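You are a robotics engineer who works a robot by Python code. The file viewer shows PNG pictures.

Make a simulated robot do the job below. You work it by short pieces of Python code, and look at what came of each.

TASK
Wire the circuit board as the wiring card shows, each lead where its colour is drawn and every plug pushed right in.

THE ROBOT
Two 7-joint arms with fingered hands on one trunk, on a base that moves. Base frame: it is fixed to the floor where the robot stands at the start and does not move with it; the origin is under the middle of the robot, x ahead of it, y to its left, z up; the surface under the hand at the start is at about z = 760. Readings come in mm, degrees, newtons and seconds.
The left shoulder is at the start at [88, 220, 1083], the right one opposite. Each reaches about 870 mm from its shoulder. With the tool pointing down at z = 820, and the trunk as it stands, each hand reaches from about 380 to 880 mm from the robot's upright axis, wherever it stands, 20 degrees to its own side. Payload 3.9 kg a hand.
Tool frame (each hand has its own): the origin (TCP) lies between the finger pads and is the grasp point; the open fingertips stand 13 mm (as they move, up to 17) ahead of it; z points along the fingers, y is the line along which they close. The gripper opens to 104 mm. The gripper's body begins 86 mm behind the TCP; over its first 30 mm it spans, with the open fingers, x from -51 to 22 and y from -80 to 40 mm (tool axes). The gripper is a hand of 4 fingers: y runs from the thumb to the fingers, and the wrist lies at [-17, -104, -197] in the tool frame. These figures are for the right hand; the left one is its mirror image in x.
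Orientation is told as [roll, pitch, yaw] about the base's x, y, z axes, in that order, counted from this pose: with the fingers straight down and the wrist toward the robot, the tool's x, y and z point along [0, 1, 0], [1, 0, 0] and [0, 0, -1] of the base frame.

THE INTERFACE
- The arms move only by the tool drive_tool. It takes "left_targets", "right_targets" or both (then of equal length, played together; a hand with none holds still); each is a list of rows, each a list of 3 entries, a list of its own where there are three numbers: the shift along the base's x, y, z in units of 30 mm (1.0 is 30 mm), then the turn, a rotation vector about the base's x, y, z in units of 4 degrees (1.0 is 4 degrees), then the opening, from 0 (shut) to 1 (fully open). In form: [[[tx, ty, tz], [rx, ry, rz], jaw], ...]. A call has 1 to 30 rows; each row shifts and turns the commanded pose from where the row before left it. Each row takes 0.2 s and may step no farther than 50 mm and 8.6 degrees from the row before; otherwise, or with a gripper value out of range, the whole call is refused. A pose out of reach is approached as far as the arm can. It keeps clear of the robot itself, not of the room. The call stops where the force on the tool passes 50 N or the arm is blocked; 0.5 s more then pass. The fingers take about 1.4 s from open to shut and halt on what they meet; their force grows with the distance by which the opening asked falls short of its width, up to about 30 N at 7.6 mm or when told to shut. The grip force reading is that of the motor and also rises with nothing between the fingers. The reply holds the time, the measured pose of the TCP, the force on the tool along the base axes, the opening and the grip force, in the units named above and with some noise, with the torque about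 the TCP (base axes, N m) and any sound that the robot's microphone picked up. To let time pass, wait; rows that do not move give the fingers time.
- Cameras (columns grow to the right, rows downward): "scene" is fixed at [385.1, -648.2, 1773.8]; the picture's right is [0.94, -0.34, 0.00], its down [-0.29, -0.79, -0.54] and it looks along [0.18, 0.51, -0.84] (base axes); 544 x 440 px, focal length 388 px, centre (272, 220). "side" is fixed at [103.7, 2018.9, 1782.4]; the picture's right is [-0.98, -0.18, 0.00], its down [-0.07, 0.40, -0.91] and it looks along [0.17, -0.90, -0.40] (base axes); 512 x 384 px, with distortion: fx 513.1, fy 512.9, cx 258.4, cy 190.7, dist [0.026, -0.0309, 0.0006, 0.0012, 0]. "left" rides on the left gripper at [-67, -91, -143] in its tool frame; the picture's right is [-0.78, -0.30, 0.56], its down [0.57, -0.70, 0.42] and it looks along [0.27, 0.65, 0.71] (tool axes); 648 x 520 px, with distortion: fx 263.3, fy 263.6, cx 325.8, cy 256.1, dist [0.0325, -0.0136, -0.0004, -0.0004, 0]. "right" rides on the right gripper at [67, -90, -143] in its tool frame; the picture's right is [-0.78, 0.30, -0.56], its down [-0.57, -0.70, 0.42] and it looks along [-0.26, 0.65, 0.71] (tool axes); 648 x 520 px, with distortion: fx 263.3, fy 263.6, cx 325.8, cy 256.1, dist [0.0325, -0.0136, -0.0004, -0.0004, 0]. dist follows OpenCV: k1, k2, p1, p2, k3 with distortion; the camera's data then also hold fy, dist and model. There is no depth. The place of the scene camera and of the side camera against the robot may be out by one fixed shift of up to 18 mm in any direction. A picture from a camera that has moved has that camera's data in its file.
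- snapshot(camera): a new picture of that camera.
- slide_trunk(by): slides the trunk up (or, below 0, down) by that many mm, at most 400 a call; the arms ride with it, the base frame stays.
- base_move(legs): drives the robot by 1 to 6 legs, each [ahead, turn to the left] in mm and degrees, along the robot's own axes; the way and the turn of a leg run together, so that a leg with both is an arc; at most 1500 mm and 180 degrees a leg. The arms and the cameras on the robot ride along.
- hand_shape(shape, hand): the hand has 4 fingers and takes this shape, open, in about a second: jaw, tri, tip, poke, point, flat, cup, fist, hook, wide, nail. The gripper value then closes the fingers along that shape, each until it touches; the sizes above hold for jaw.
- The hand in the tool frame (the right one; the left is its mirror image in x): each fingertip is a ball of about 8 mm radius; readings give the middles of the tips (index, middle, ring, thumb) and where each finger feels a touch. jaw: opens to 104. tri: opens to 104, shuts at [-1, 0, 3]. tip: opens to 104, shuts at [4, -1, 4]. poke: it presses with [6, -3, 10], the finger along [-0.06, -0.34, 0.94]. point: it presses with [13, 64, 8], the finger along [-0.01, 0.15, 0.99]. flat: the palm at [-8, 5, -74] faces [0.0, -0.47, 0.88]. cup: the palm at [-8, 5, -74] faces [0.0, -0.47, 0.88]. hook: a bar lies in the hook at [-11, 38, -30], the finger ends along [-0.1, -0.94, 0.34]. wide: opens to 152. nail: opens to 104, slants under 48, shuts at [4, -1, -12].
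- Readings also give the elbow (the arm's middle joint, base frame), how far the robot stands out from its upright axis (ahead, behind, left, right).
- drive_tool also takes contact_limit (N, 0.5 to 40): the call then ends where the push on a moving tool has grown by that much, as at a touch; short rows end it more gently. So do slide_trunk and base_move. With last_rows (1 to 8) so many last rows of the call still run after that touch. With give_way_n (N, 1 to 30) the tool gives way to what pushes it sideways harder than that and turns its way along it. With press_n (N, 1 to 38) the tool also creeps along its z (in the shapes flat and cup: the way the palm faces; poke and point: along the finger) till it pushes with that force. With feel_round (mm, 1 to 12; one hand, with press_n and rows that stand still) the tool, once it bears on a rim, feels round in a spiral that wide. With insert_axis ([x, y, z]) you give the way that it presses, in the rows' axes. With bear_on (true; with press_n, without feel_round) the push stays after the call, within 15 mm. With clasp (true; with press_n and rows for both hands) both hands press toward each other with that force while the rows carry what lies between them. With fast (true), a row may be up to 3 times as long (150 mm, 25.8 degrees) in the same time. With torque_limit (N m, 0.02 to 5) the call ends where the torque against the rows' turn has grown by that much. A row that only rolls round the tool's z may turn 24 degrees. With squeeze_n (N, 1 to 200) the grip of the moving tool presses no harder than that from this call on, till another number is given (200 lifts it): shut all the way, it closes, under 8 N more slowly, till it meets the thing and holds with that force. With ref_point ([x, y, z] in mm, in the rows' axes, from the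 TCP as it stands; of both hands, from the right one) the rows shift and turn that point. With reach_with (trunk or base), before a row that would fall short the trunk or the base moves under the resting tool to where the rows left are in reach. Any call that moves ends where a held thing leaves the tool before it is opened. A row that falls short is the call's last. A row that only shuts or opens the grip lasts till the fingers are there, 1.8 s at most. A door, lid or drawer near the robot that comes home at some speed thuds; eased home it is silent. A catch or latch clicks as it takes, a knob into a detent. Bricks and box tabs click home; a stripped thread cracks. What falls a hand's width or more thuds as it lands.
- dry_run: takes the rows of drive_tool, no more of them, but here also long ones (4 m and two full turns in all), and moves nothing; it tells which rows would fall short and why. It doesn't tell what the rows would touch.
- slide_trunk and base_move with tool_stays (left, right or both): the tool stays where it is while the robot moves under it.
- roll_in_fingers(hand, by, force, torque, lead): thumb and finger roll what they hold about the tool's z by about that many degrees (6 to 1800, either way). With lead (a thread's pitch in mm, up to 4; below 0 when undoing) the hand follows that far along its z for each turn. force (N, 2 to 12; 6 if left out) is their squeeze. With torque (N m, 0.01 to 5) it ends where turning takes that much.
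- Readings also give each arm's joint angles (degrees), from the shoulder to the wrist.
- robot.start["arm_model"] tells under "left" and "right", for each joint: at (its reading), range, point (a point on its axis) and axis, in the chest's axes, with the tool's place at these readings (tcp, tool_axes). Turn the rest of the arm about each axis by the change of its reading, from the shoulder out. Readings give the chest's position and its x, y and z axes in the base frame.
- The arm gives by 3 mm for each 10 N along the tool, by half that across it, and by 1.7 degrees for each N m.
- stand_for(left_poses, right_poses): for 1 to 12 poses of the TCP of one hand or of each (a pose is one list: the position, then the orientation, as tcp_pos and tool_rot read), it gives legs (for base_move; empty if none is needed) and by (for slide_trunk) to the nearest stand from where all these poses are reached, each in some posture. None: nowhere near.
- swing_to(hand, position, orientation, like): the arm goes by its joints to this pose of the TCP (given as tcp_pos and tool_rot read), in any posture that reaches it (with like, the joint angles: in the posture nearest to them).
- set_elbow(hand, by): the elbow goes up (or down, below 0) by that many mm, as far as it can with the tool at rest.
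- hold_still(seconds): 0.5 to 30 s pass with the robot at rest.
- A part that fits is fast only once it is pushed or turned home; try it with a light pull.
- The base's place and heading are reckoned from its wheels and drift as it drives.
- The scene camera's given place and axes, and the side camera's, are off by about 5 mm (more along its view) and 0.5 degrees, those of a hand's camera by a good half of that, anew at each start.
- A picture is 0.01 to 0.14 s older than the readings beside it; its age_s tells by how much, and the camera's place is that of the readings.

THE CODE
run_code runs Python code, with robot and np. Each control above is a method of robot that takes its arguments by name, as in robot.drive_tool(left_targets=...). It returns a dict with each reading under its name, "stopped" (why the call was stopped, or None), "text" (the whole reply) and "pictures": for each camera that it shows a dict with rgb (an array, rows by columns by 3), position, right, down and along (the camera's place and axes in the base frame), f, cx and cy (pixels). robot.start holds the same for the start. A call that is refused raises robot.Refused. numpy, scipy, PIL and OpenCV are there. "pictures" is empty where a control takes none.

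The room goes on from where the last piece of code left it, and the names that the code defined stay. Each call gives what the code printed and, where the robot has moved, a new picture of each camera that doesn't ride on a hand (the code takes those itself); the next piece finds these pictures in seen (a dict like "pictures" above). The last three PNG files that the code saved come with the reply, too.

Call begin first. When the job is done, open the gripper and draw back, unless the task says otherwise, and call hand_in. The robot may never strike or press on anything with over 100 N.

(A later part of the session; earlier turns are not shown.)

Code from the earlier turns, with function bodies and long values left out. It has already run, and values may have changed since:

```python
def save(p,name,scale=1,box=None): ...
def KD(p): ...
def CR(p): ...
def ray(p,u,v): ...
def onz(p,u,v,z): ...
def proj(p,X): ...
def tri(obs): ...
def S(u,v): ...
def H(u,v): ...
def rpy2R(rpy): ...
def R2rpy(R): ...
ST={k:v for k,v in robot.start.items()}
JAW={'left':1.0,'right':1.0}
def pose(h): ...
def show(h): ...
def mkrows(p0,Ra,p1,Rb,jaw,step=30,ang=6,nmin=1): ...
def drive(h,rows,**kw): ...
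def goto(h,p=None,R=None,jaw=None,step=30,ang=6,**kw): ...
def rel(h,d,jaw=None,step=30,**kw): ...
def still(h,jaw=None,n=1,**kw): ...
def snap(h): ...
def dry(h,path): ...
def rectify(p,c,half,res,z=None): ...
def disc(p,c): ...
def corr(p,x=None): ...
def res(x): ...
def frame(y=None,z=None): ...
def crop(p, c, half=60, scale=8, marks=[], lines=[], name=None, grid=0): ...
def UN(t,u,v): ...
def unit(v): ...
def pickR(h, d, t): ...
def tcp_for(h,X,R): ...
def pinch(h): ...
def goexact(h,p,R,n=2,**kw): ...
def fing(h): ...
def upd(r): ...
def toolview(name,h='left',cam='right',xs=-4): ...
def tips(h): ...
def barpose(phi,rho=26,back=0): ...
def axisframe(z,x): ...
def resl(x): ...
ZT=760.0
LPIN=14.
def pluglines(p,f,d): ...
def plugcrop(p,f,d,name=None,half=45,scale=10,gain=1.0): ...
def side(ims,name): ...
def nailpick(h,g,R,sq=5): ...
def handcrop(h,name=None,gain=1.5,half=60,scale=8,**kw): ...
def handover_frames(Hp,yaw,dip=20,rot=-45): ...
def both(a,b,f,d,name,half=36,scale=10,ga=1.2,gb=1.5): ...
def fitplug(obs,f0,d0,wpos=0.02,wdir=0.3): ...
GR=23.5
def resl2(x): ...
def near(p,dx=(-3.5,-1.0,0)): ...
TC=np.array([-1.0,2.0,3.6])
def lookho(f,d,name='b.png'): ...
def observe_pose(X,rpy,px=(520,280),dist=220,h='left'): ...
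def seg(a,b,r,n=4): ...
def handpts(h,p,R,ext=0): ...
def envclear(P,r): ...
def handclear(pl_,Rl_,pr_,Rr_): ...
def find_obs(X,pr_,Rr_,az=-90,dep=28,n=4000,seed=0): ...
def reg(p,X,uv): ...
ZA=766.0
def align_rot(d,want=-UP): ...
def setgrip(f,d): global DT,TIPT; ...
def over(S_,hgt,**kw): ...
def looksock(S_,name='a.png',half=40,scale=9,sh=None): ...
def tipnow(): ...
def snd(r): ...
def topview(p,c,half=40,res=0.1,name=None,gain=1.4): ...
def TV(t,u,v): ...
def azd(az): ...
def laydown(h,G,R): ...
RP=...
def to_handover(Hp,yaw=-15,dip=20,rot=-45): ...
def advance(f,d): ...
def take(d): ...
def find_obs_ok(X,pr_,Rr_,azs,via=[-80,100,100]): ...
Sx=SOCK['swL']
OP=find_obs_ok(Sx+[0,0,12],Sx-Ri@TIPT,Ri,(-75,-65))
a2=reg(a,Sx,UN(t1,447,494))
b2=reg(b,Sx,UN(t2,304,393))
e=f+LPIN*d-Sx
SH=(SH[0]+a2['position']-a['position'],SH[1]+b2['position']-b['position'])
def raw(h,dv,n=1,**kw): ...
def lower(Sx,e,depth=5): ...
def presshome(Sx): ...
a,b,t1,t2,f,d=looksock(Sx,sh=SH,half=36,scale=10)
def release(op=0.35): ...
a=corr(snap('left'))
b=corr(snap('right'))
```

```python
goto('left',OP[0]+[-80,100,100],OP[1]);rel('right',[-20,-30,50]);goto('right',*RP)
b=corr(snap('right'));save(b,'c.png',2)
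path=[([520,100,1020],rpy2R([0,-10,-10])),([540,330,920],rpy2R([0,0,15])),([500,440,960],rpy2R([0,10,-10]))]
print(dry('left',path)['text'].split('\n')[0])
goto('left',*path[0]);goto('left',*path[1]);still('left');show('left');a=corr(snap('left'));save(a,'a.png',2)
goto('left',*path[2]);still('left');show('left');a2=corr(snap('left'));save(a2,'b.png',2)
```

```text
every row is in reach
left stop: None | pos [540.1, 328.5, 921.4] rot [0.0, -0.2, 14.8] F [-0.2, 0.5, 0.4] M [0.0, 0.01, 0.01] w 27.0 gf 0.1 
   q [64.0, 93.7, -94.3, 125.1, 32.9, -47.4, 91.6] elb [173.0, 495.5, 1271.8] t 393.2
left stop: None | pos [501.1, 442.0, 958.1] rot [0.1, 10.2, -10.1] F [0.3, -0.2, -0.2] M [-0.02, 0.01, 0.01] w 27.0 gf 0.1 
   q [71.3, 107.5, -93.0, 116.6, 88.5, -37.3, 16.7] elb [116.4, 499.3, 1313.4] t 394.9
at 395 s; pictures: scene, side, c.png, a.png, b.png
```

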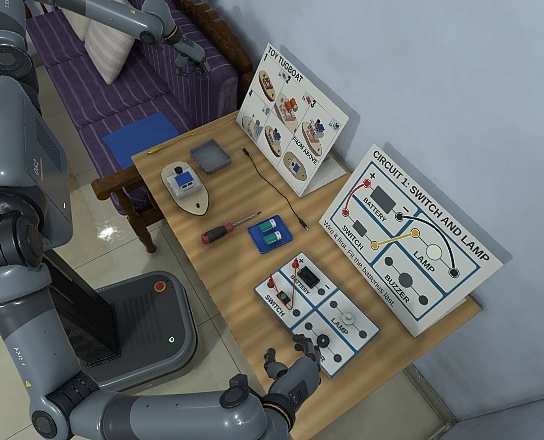

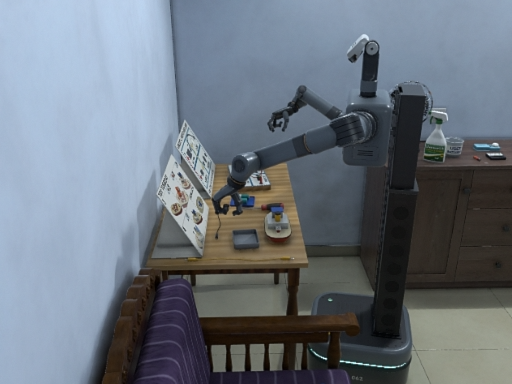

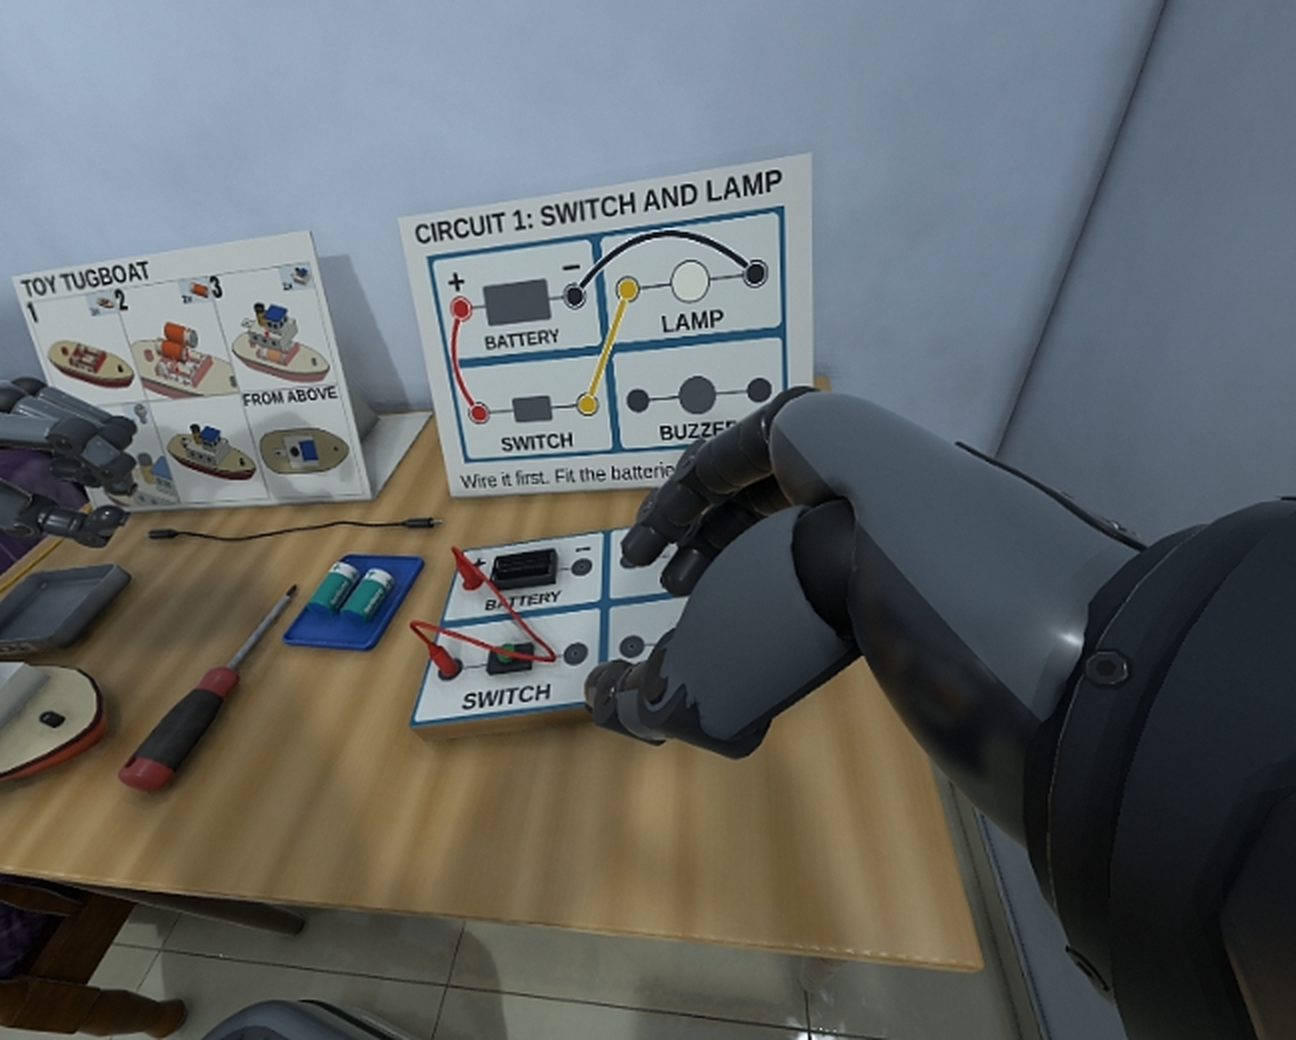

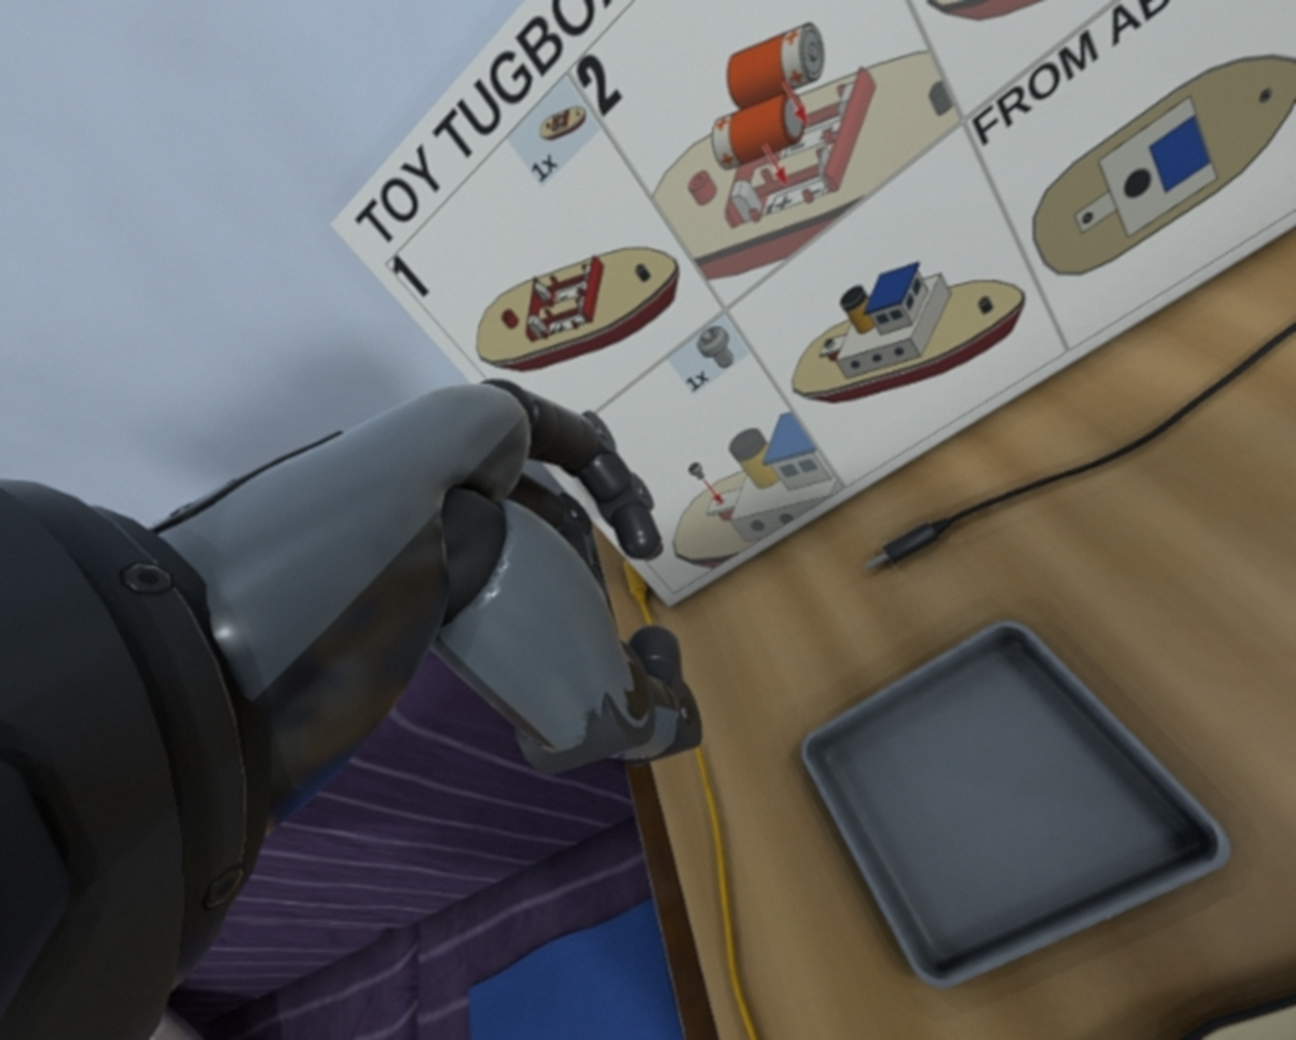

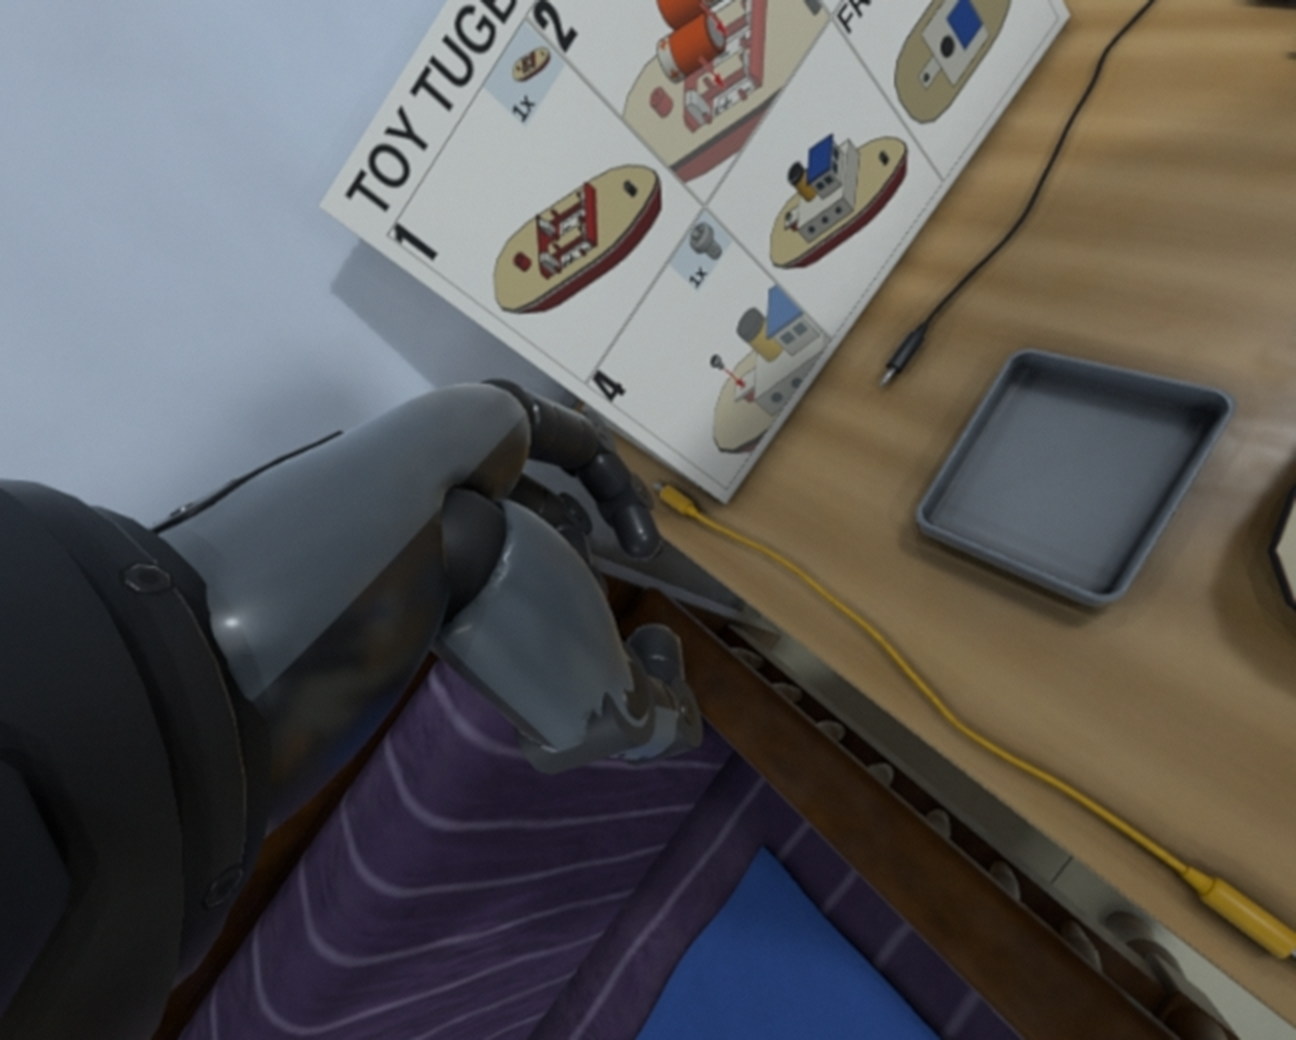

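```python
for k,(u1,u2) in {'blktip':((865,571),(882,386)),'blkback':((932,533),(917,339)),'cardBL':((671,604),(725,502)),'cardTL':((331,226),(320,207)),'cardB1':((1067,351),(942,181)),'cardmid':((725,308),(706,205)),'tray1':((1008,622),(1020,351)),'tray2':((801,748),(917,521)),'tray3':((1229,848),(1234,402)),'tray4':((940,987),(1101,604)),'yelfar':((640,592),(688,507))}.items():
    print(k,*tri([(a,*H(*u1)),(a2,*H(*u2))]))
for k,u in {'yelback':(1213,893),'yelfront':(1288,943),'edge1':(660,537),'edge2':(1296,1020),'yelfartip':(655,484)}.items(): print(k,onz(a2,*H(*u),766 if 'yel' in k else 760))
print(onz(a,*H(865,571),ZA),onz(a,*H(932,533),ZA))
```

```text
blktip [599.54 278.44 766.58] [0.3, 0.3]
blkback [610.42 238.38 761.69] [0.9, 0.9]
cardBL [623.57 412.2  760.53] [0.8, 0.8]
cardTL [ 767.53  445.31 1024.14] [0.7, 0.7]
cardB1 [684.72 140.44 769.37] [0.4, 0.4]
cardmid [717.26 286.66 886.11] [1.3, 1.3]
tray1 [545.58 225.53 786.5 ] [1.0, 1.0]
tray2 [512.1  334.78 781.18] [0.7, 0.7]
tray3 [456.26 194.99 777.91] [1.1, 1.1]
tray4 [421.84 305.61 768.42] [1.8, 1.8]
yelfar [640.88 436.1  763.78] [0.1, 0.1]
yelback [317.49 371.76 766.  ]
yelfront [293.2  365.11 766.  ]
edge1 [641.36 469.94 760.  ]
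edge2 [271.14 384.09 760.  ]
yelfartip [677.94 444.33 766.  ]
[600.09 278.56 766.  ] [609.34 238.49 766.  ]
at 395 s; pictures: none, as the robot has not moved
```

```python
tip=np.array([600.1,278.6,ZA]);bk=np.array([609.3,238.5,ZA]);d=unit(tip-bk);f=tip-LPIN*d;Rl=pickR('left',d,-0.01)
path=[(tcp_for('left',f+[-30,20,130],Rl),Rl),(tcp_for('left',f+d*18+[0,0,35],Rl),Rl),(tcp_for('left',f,Rl),Rl)]
print(dry('left',path)['text'].split('\n')[0])
goto('left',*path[0],jaw=0.24);goexact('left',*path[1],step=15);still('left');show('left')
a=corr(snap('left'));im,tv=topview(a,f-7*d,name='a.png');print(tv);save(a,'b.png',2)
```

```text
every row is in reach
left stop: None | pos [598.5, 288.7, 787.9] rot [-0.8, -3.1, 29.2] F [0.0, -0.1, -0.3] M [0.0, 0.01, 0.01] w 24.4 gf 0.1 
   q [56.4, 64.3, -96.9, 99.0, 20.5, -56.0, 115.6] elb [268.6, 441.6, 1172.2] t 399.5
(np.float64(644.7959508128354), np.float64(298.13177960927163), 0.1)
at 400 s; pictures: scene, side, a.png, b.png
```

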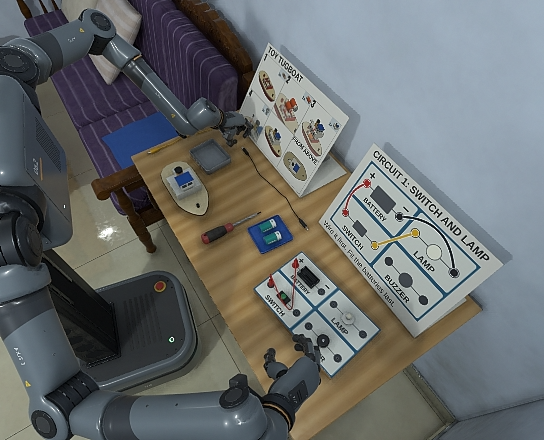

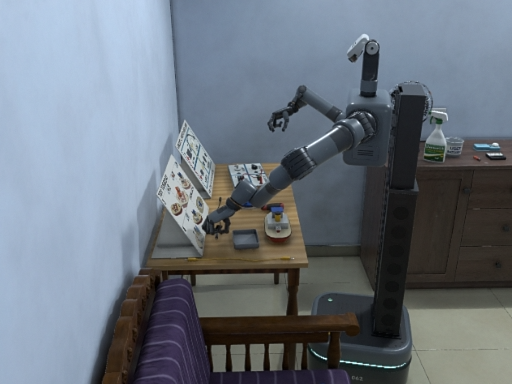

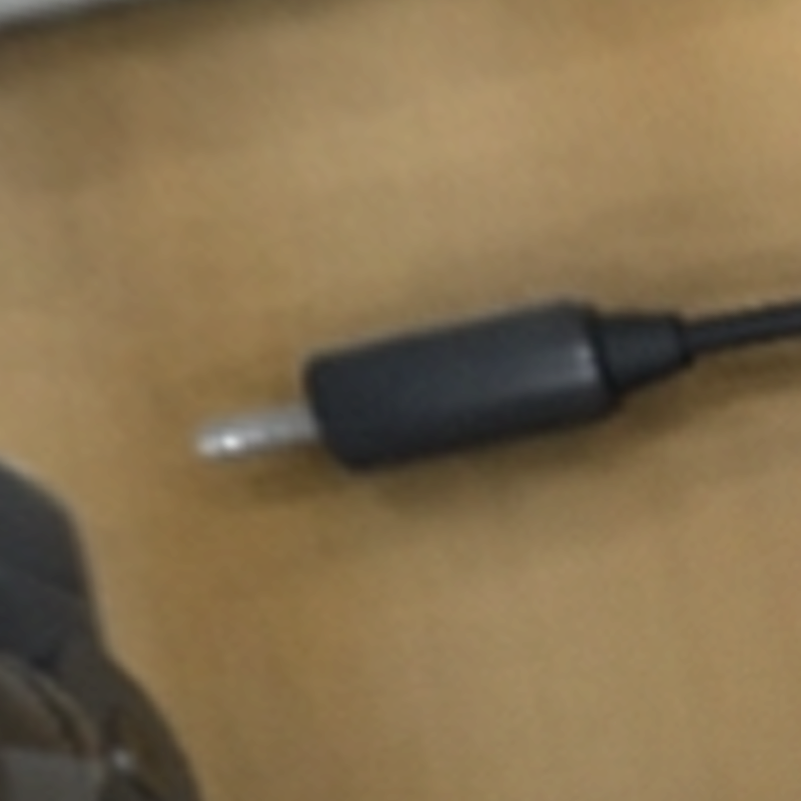

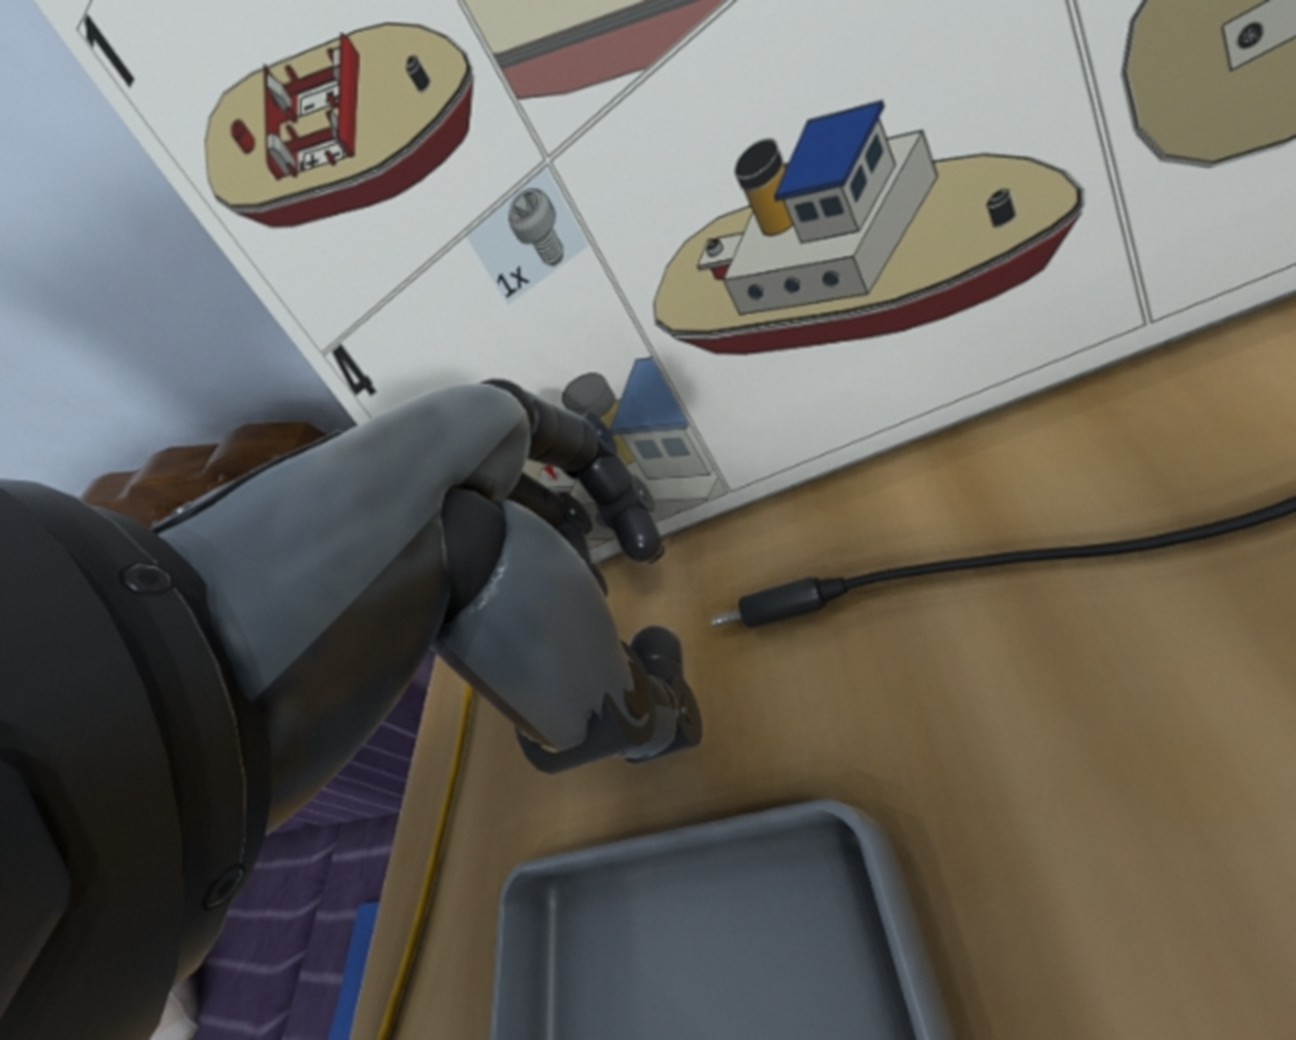

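```python
f=TV(tv,330,413);bk=TV(tv,600,358);d=unit(f-bk);g=f-7.5*d;Rl=pickR('left',d,-0.01)
Rc=pickR('left',azd(80),-0.01)
carry=[(tcp_for('left',[600,215,880],Rl),Rl),(tcp_for('left',[620,110,1010],Rc),Rc),(tcp_for('left',[650,-20,1090],Rc),Rc),(tcp_for('left',[640,-40,1220],Rc),Rc),(tcp_for('left',[450,-100,1220],Rc),Rc),(tcp_for('left',[450,-110,1150],Rc),Rc),(tcp_for('left',[470,-240,970],Rc),Rc)]
print(dry('left',carry)['text'].split('\n')[0])
goexact('left',tcp_for('left',g+[0,0,20],Rl),Rl,contact_limit=3)
r=nailpick('left',g,Rl)
a,im0,t=handcrop('left','a.png')
```

```text
every row is in reach
left stop: None | pos [602.6, 262.1, 756.7] rot [-1.0, -2.7, 27.7] F [0.2, -0.9, 1.5] M [-0.05, 0.05, 0.01] w 24.3 gf 0.2 
   q [54.0, 57.6, -96.3, 92.5, 18.6, -54.7, 116.1] elb [277.9, 419.2, 1141.4] t 404.8
  tips [-8.3, 18.7, -11.5] [-0.8, -20.6, -12.9] touch [None, None, None, [-1.8, -20.8, -5.1]] world [None, None, None, [584.8, 250.8, 760.8]]
left stop: None | pos [602.4, 262.0, 755.0] rot [-1.0, -2.8, 27.7] F [-0.7, -0.5, 3.2] M [0.0, 0.02, 0.03] w 6.8 gf 5.1 
   q [53.9, 57.5, -96.3, 92.4, 18.4, -54.7, 116.2] elb [277.9, 418.7, 1142.1] t 407.6
  tips [-7.7, 8.4, -12.6] [-1.0, -15.0, -13.7] touch [[-5.8, 1.3, -11.0], None, None, [-3.0, -11.4, -8.6]] world [[605.7, 257.4, 766.1], None, None, [593.3, 254.0, 763.1]]
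left stop: None | pos [603.2, 262.5, 770.5] rot [-1.0, -2.8, 27.7] F [-0.3, -0.2, -1.3] M [0.04, 0.0, 0.0] w 6.1 gf 5.3 
   q [54.7, 59.3, -95.5, 95.2, 19.5, -56.0, 115.0] elb [275.9, 424.3, 1152.7] t 408.4
  tips [-6.8, 6.9, -11.8] [-1.0, -15.0, -13.7] touch [[-5.8, 2.3, -10.5], None, None, [-1.7, -8.9, -10.5]] world [[607.4, 258.4, 781.2], None, None, [595.6, 256.8, 780.6]]
at 408 s; pictures: scene, side, a.png
```

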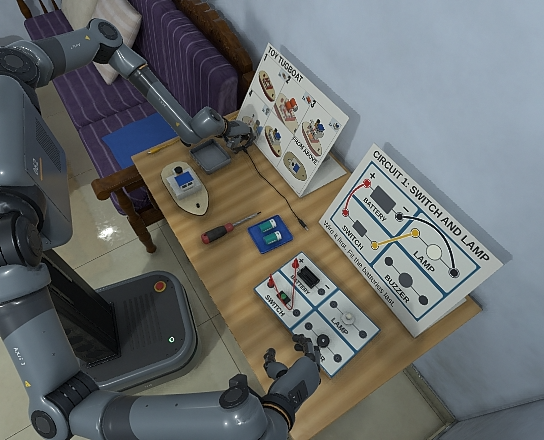

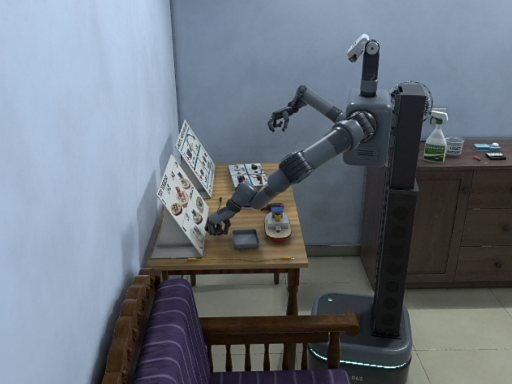

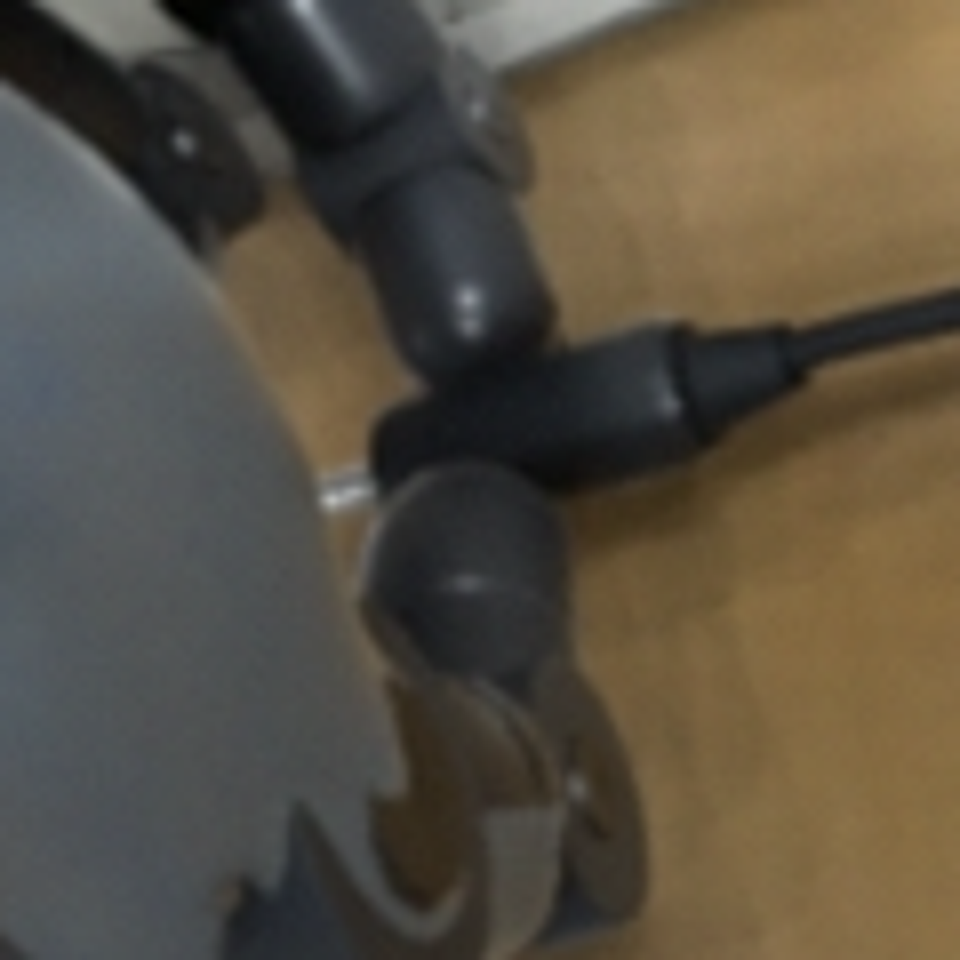

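```python
def follow(h,path,step=15,ang=4,**kw):
    p0,Ra=pose(h);rows=[]
    for p,R in path:
        rows+=mkrows(p0,Ra,p,R,JAW[h],step,ang);p0,Ra=np.array(p,float),R
    return drive(h,rows,**kw)
carry[2]=(tcp_for('left',[650,0,1085],Rc),Rc);carry[3]=(tcp_for('left',[650,-10,1215],Rc),Rc)
rel('left',[-8,-5,40],step=12)
r=follow('left',carry[:4],step=20);show('left');fing('left')
a,im0,t=handcrop('left','a.png');b=corr(snap('right'));save(b,'b.png',2)
```

```text
left stop: None | pos [652.1, -5.5, 1201.7] rot [-1.0, -3.1, 6.6] F [0.6, 0.2, -0.4] M [0.01, 0.0, 0.02] w 4.4 gf 4.9 
   q [99.6, 43.4, -74.0, 94.0, 67.0, -84.2, 79.7] elb [356.8, 296.4, 1329.5] t 415.7
  tips [-8.2, 7.4, -11.6] [0.8, -14.5, -14.3] touch [[-6.5, 1.7, -9.2], None, None, [-2.3, -7.8, -11.9]] world [[654.0, -11.7, 1211.1], None, None, [644.0, -8.5, 1213.2]]
at 416 s; pictures: scene, side, a.png, b.png
```

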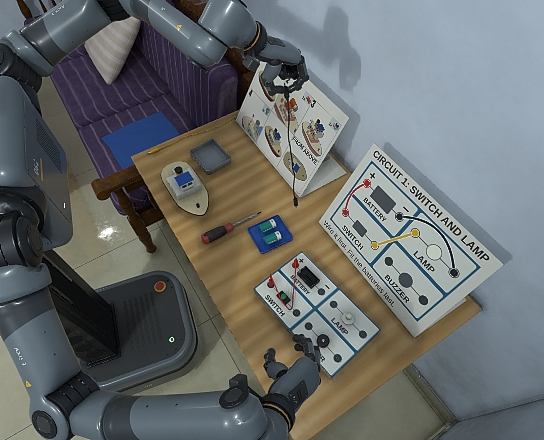

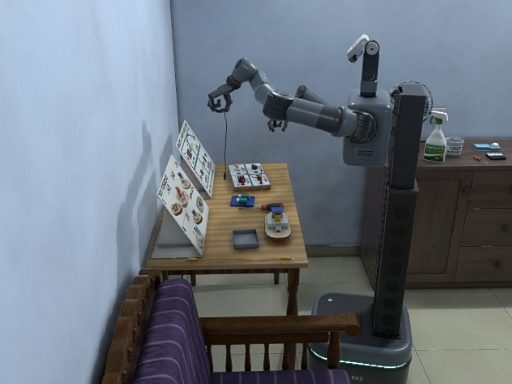

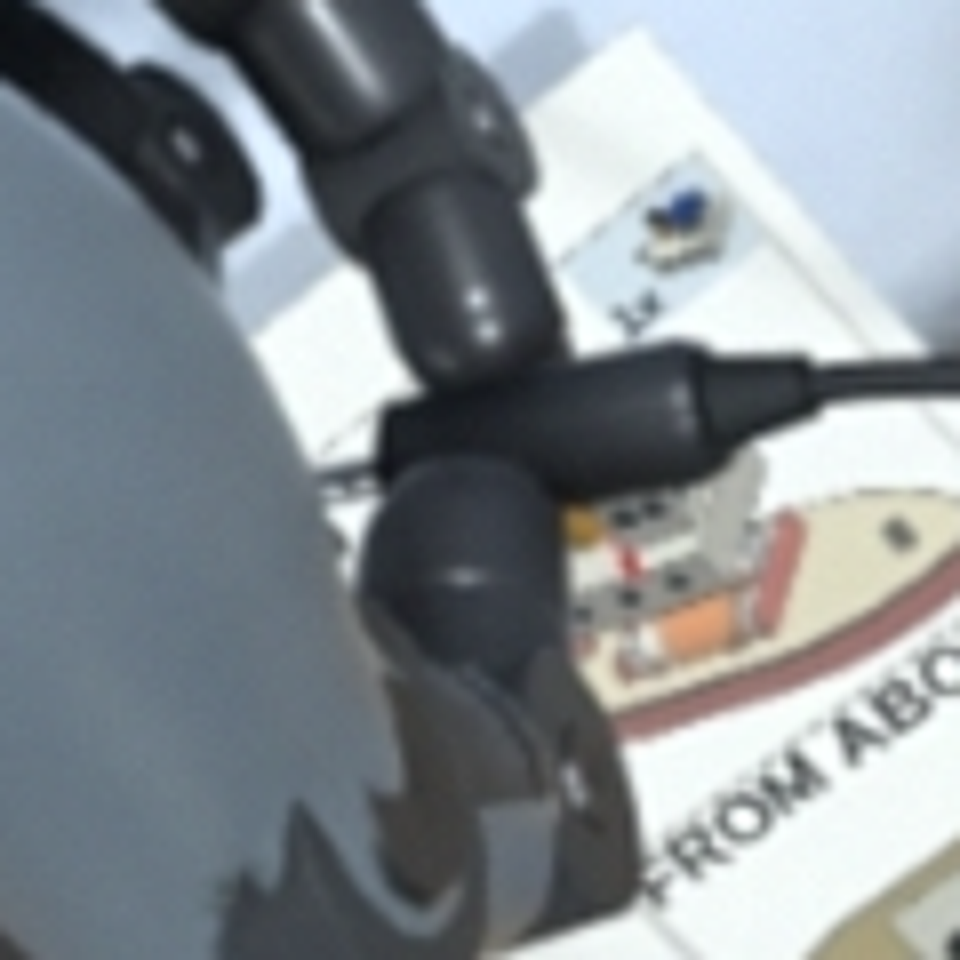

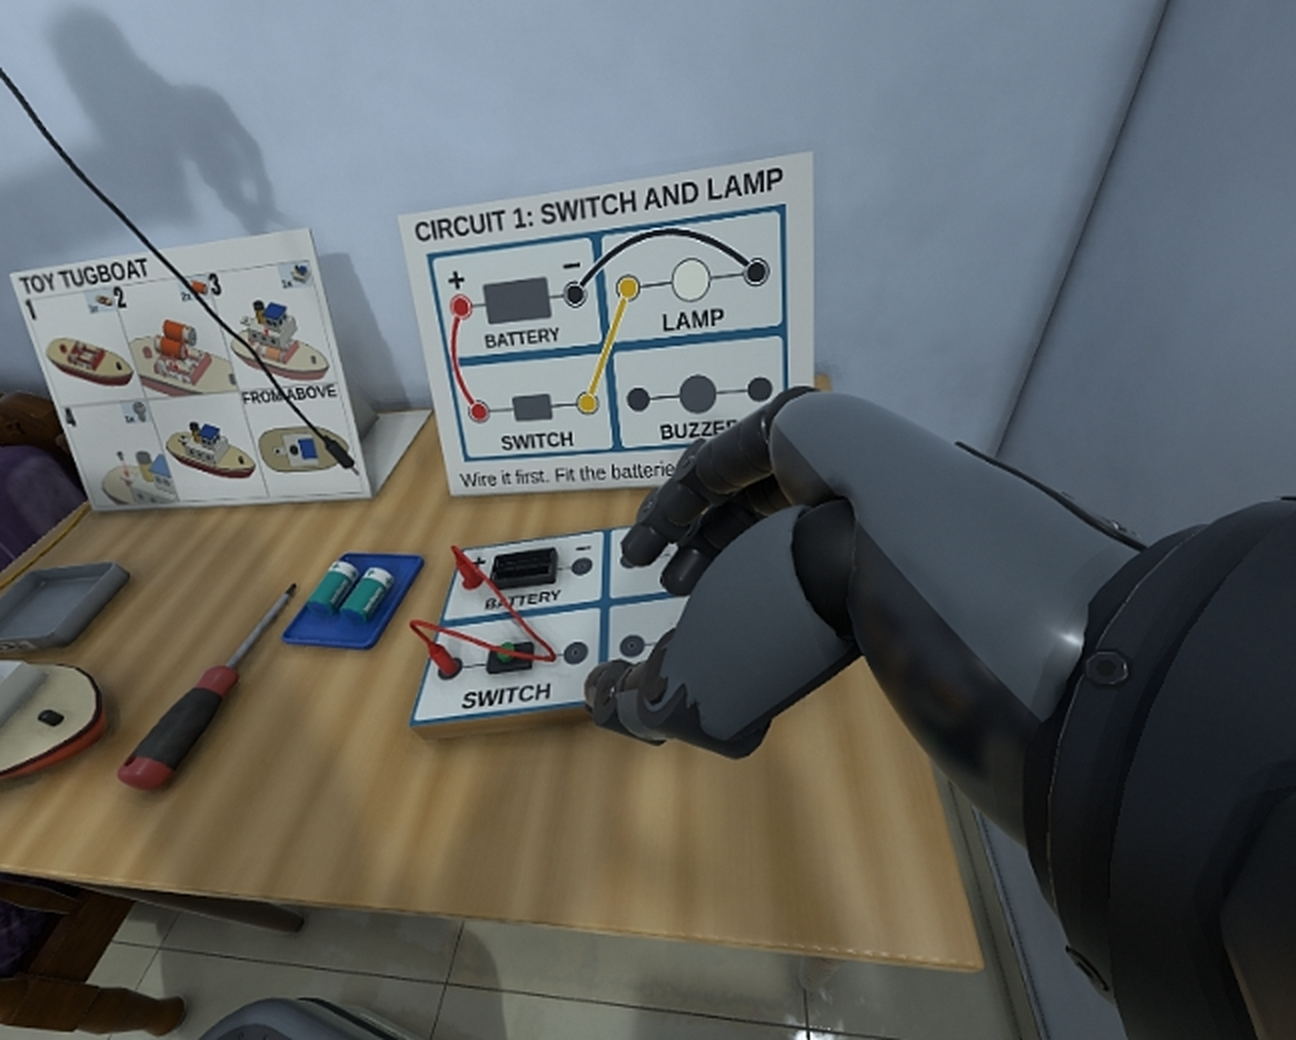

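```python
def hangpos(p,uv,axis,val):
    o,v=ray(p,*uv);return o+v*(val-o[axis])/v[axis]
sc=snap('scene');X,e=tri([(b,*H(356,474)),(sc,297,209)]);print(X,e,pinch('left'))
off=hangpos(b,H(356,474),0,pinch('left')[0]-8)-pinch('left');print(off)
Pt=np.array([432,-175,ZT])-off;print(Pt)
r=follow('left',[(tcp_for('left',[Pt[0]+20,Pt[1]+30,1215],Rc),Rc),(tcp_for('left',Pt+[0,0,15],Rc),Rc)],step=14);show('left');fing('left')
b=corr(snap('right'));save(b,'a.png',1.5)
```

```text
[668.   -69.84 844.37] [3.4, 3.4] [ 650.51  -10.7  1214.09]
[  -8.    -93.83 -345.18]
[ 440.    -81.17 1105.18]
left stop: None | pos [440.5, -77.3, 1106.8] rot [-0.7, -2.9, 6.1] F [-0.2, -0.7, -0.5] M [0.02, 0.0, 0.01] w 3.2 gf 4.3 
   q [98.2, 39.2, -78.1, 129.7, 63.7, -97.8, 116.6] elb [366.5, 280.5, 1313.8] t 424.0
  tips [-8.0, 5.3, -10.6] [0.0, -14.1, -12.9] touch [[-4.1, 1.5, -7.2], None, None, [-1.6, -9.3, -9.6]] world [[442.1, -81.2, 1114.1], None, None, [430.9, -79.8, 1115.9]]
at 424 s; pictures: scene, side, a.png
```

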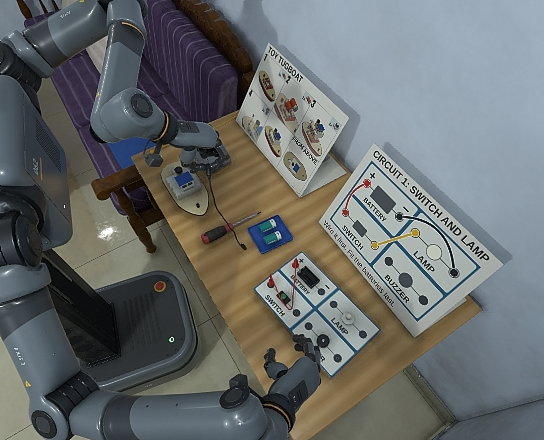

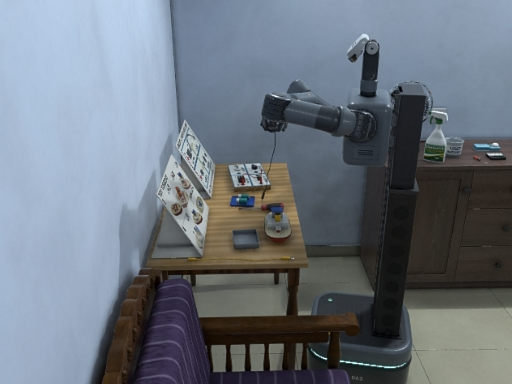

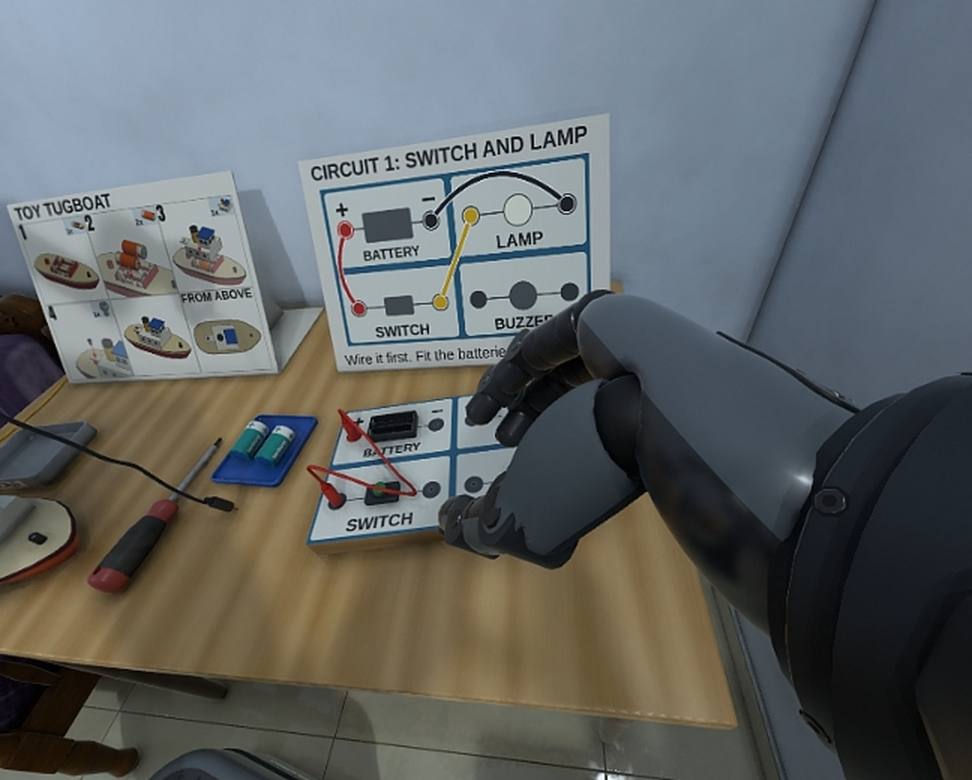

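```python
p0=pinch('left')
r=follow('left',[(tcp_for('left',[440,-110,1092],Rc),Rc)],step=10);still('left',n=3)
sc=snap('scene');b=corr(snap('right'));save(sc,'a.png',4,(170,150,370,350))
r=follow('left',[(tcp_for('left',[440,-190,1060],Rc),Rc),(tcp_for('left',[450,-250,1000],Rc),Rc)],step=14);show('left');fing('left')
b=corr(snap('right'));save(b,'b.png',1.5);a,im0,t=handcrop('left','c.png')
```

```text
left stop: None | pos [450.2, -245.5, 985.3] rot [-1.0, -3.1, 6.3] F [-0.4, -0.2, 0.2] M [-0.01, 0.01, -0.02] w 2.9 gf 4.9 
   q [97.0, 1.6, -90.4, 91.2, 55.2, -89.2, 120.7] elb [359.1, 106.5, 1253.5] t 430.4
  tips [-8.0, 5.3, -10.6] [0.0, -14.1, -12.9] touch [[-3.8, 0.5, -7.8], None, None, [-3.2, -7.2, -7.7]] world [[450.7, -249.1, 993.2], None, None, [443.0, -249.4, 992.7]]
at 431 s; pictures: scene, side, a.png, b.png, c.png
```

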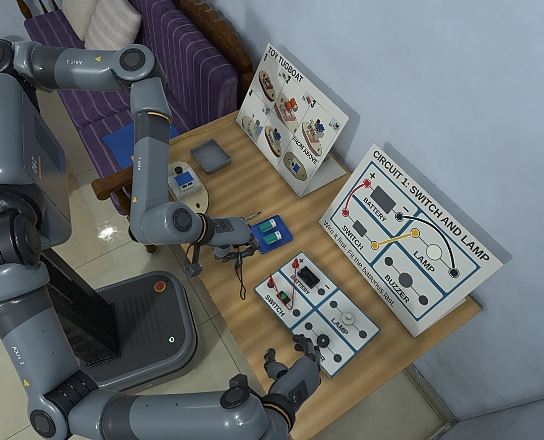

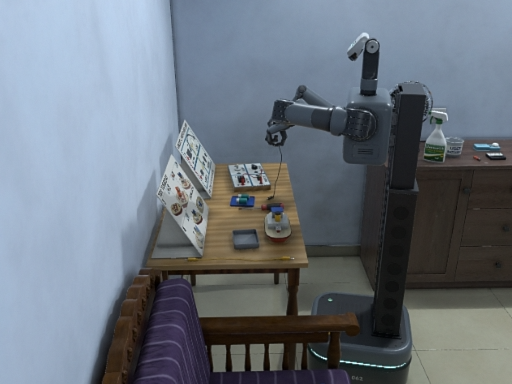

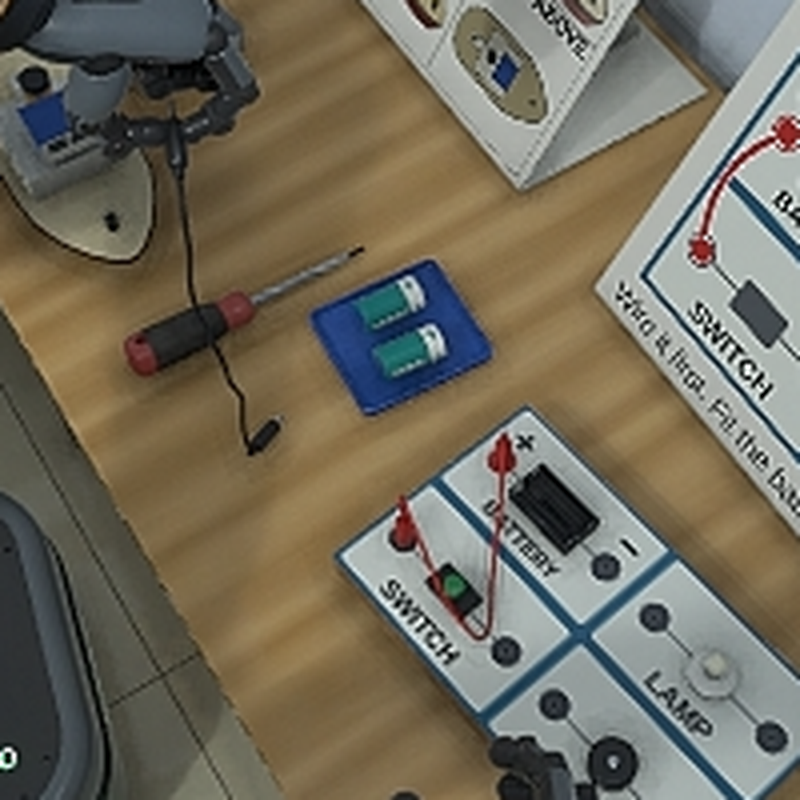

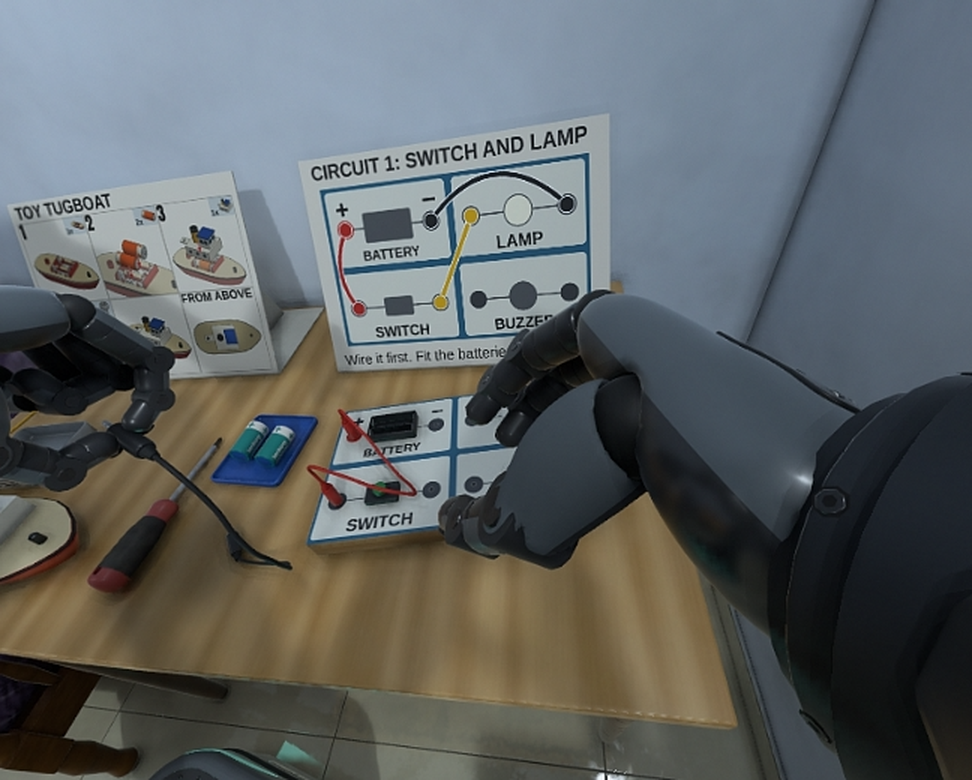

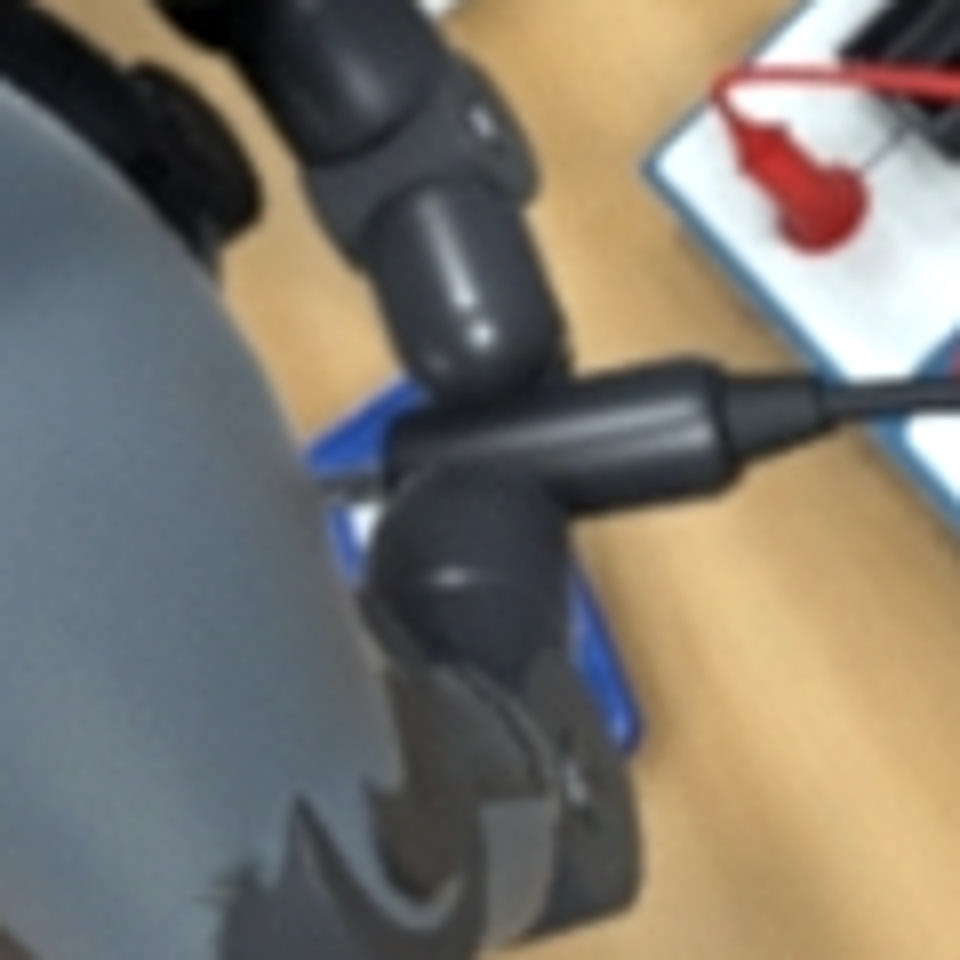

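```python
def to_handover(Hp,yaw=-15,dip=20,rot=-45,lift=70,dt=[0.934,0.355,-0.04],fo=[0,-2,1]):
    dd,Rl,Rr=handover_frames(Hp,yaw,dip,rot)
    dd=unit(Rl@np.array(dt));Rr=axisframe(dd,Rr[:,0])
    if lift: rel('left',[0,0,lift],step=15)
    r=goto('left',tcp_for('left',Hp,Rl),Rl,step=15,ang=4);show('left');fing('left')
    if r['stopped']:return
    if ST['right_shape']!='tri': upd(robot.hand_shape(shape='tri',hand='right'));JAW['right']=1.0
    f=pinch('left')+7*dd+Rl@fo
    goto('right',Hp-dd*200,Rr,jaw=0.3);goto('right',f-dd*(GR+38)-Rr@TC,Rr,step=25);still('right');show('right')
    return (f,dd)+lookho(f,dd)
f,d,a,b,t1,t2=to_handover(np.array([470,-225,965.]),dip=25,lift=0,dt=[0.93,0.35,-0.12],fo=[0,-2,4])
```

```text
left stop: None | pos [471.3, -226.5, 951.3] rot [-24.5, 4.1, 1.3] F [0.4, 0.1, -0.6] M [-0.02, 0.02, 0.01] w 2.9 gf 4.3 
   q [84.3, 20.2, -92.7, 105.2, 37.5, -65.4, 129.5] elb [379.0, 212.9, 1203.5] t 435.8
  tips [-8.0, 5.3, -10.6] [0.0, -14.1, -12.9] touch [[-4.8, 1.5, -7.9], None, None, [-3.0, -8.6, -8.0]] world [[473.5, -227.5, 960.3], None, None, [463.3, -226.1, 960.4]]
right stop: None | pos [449.4, -277.3, 978.4] rot [64.5, -43.6, -0.8] F [-0.3, 0.3, -0.7] M [-0.03, -0.02, -0.02] w 30.5 gf 0.2 
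   q [-16.0, 12.4, 30.3, 114.2, 114.2, -70.9, -34.6] elb [8.8, -297.9, 946.9] t 440.3
(291, 247, 7) (241, 271, 7)
at 440 s; pictures: scene, side, b.png
```

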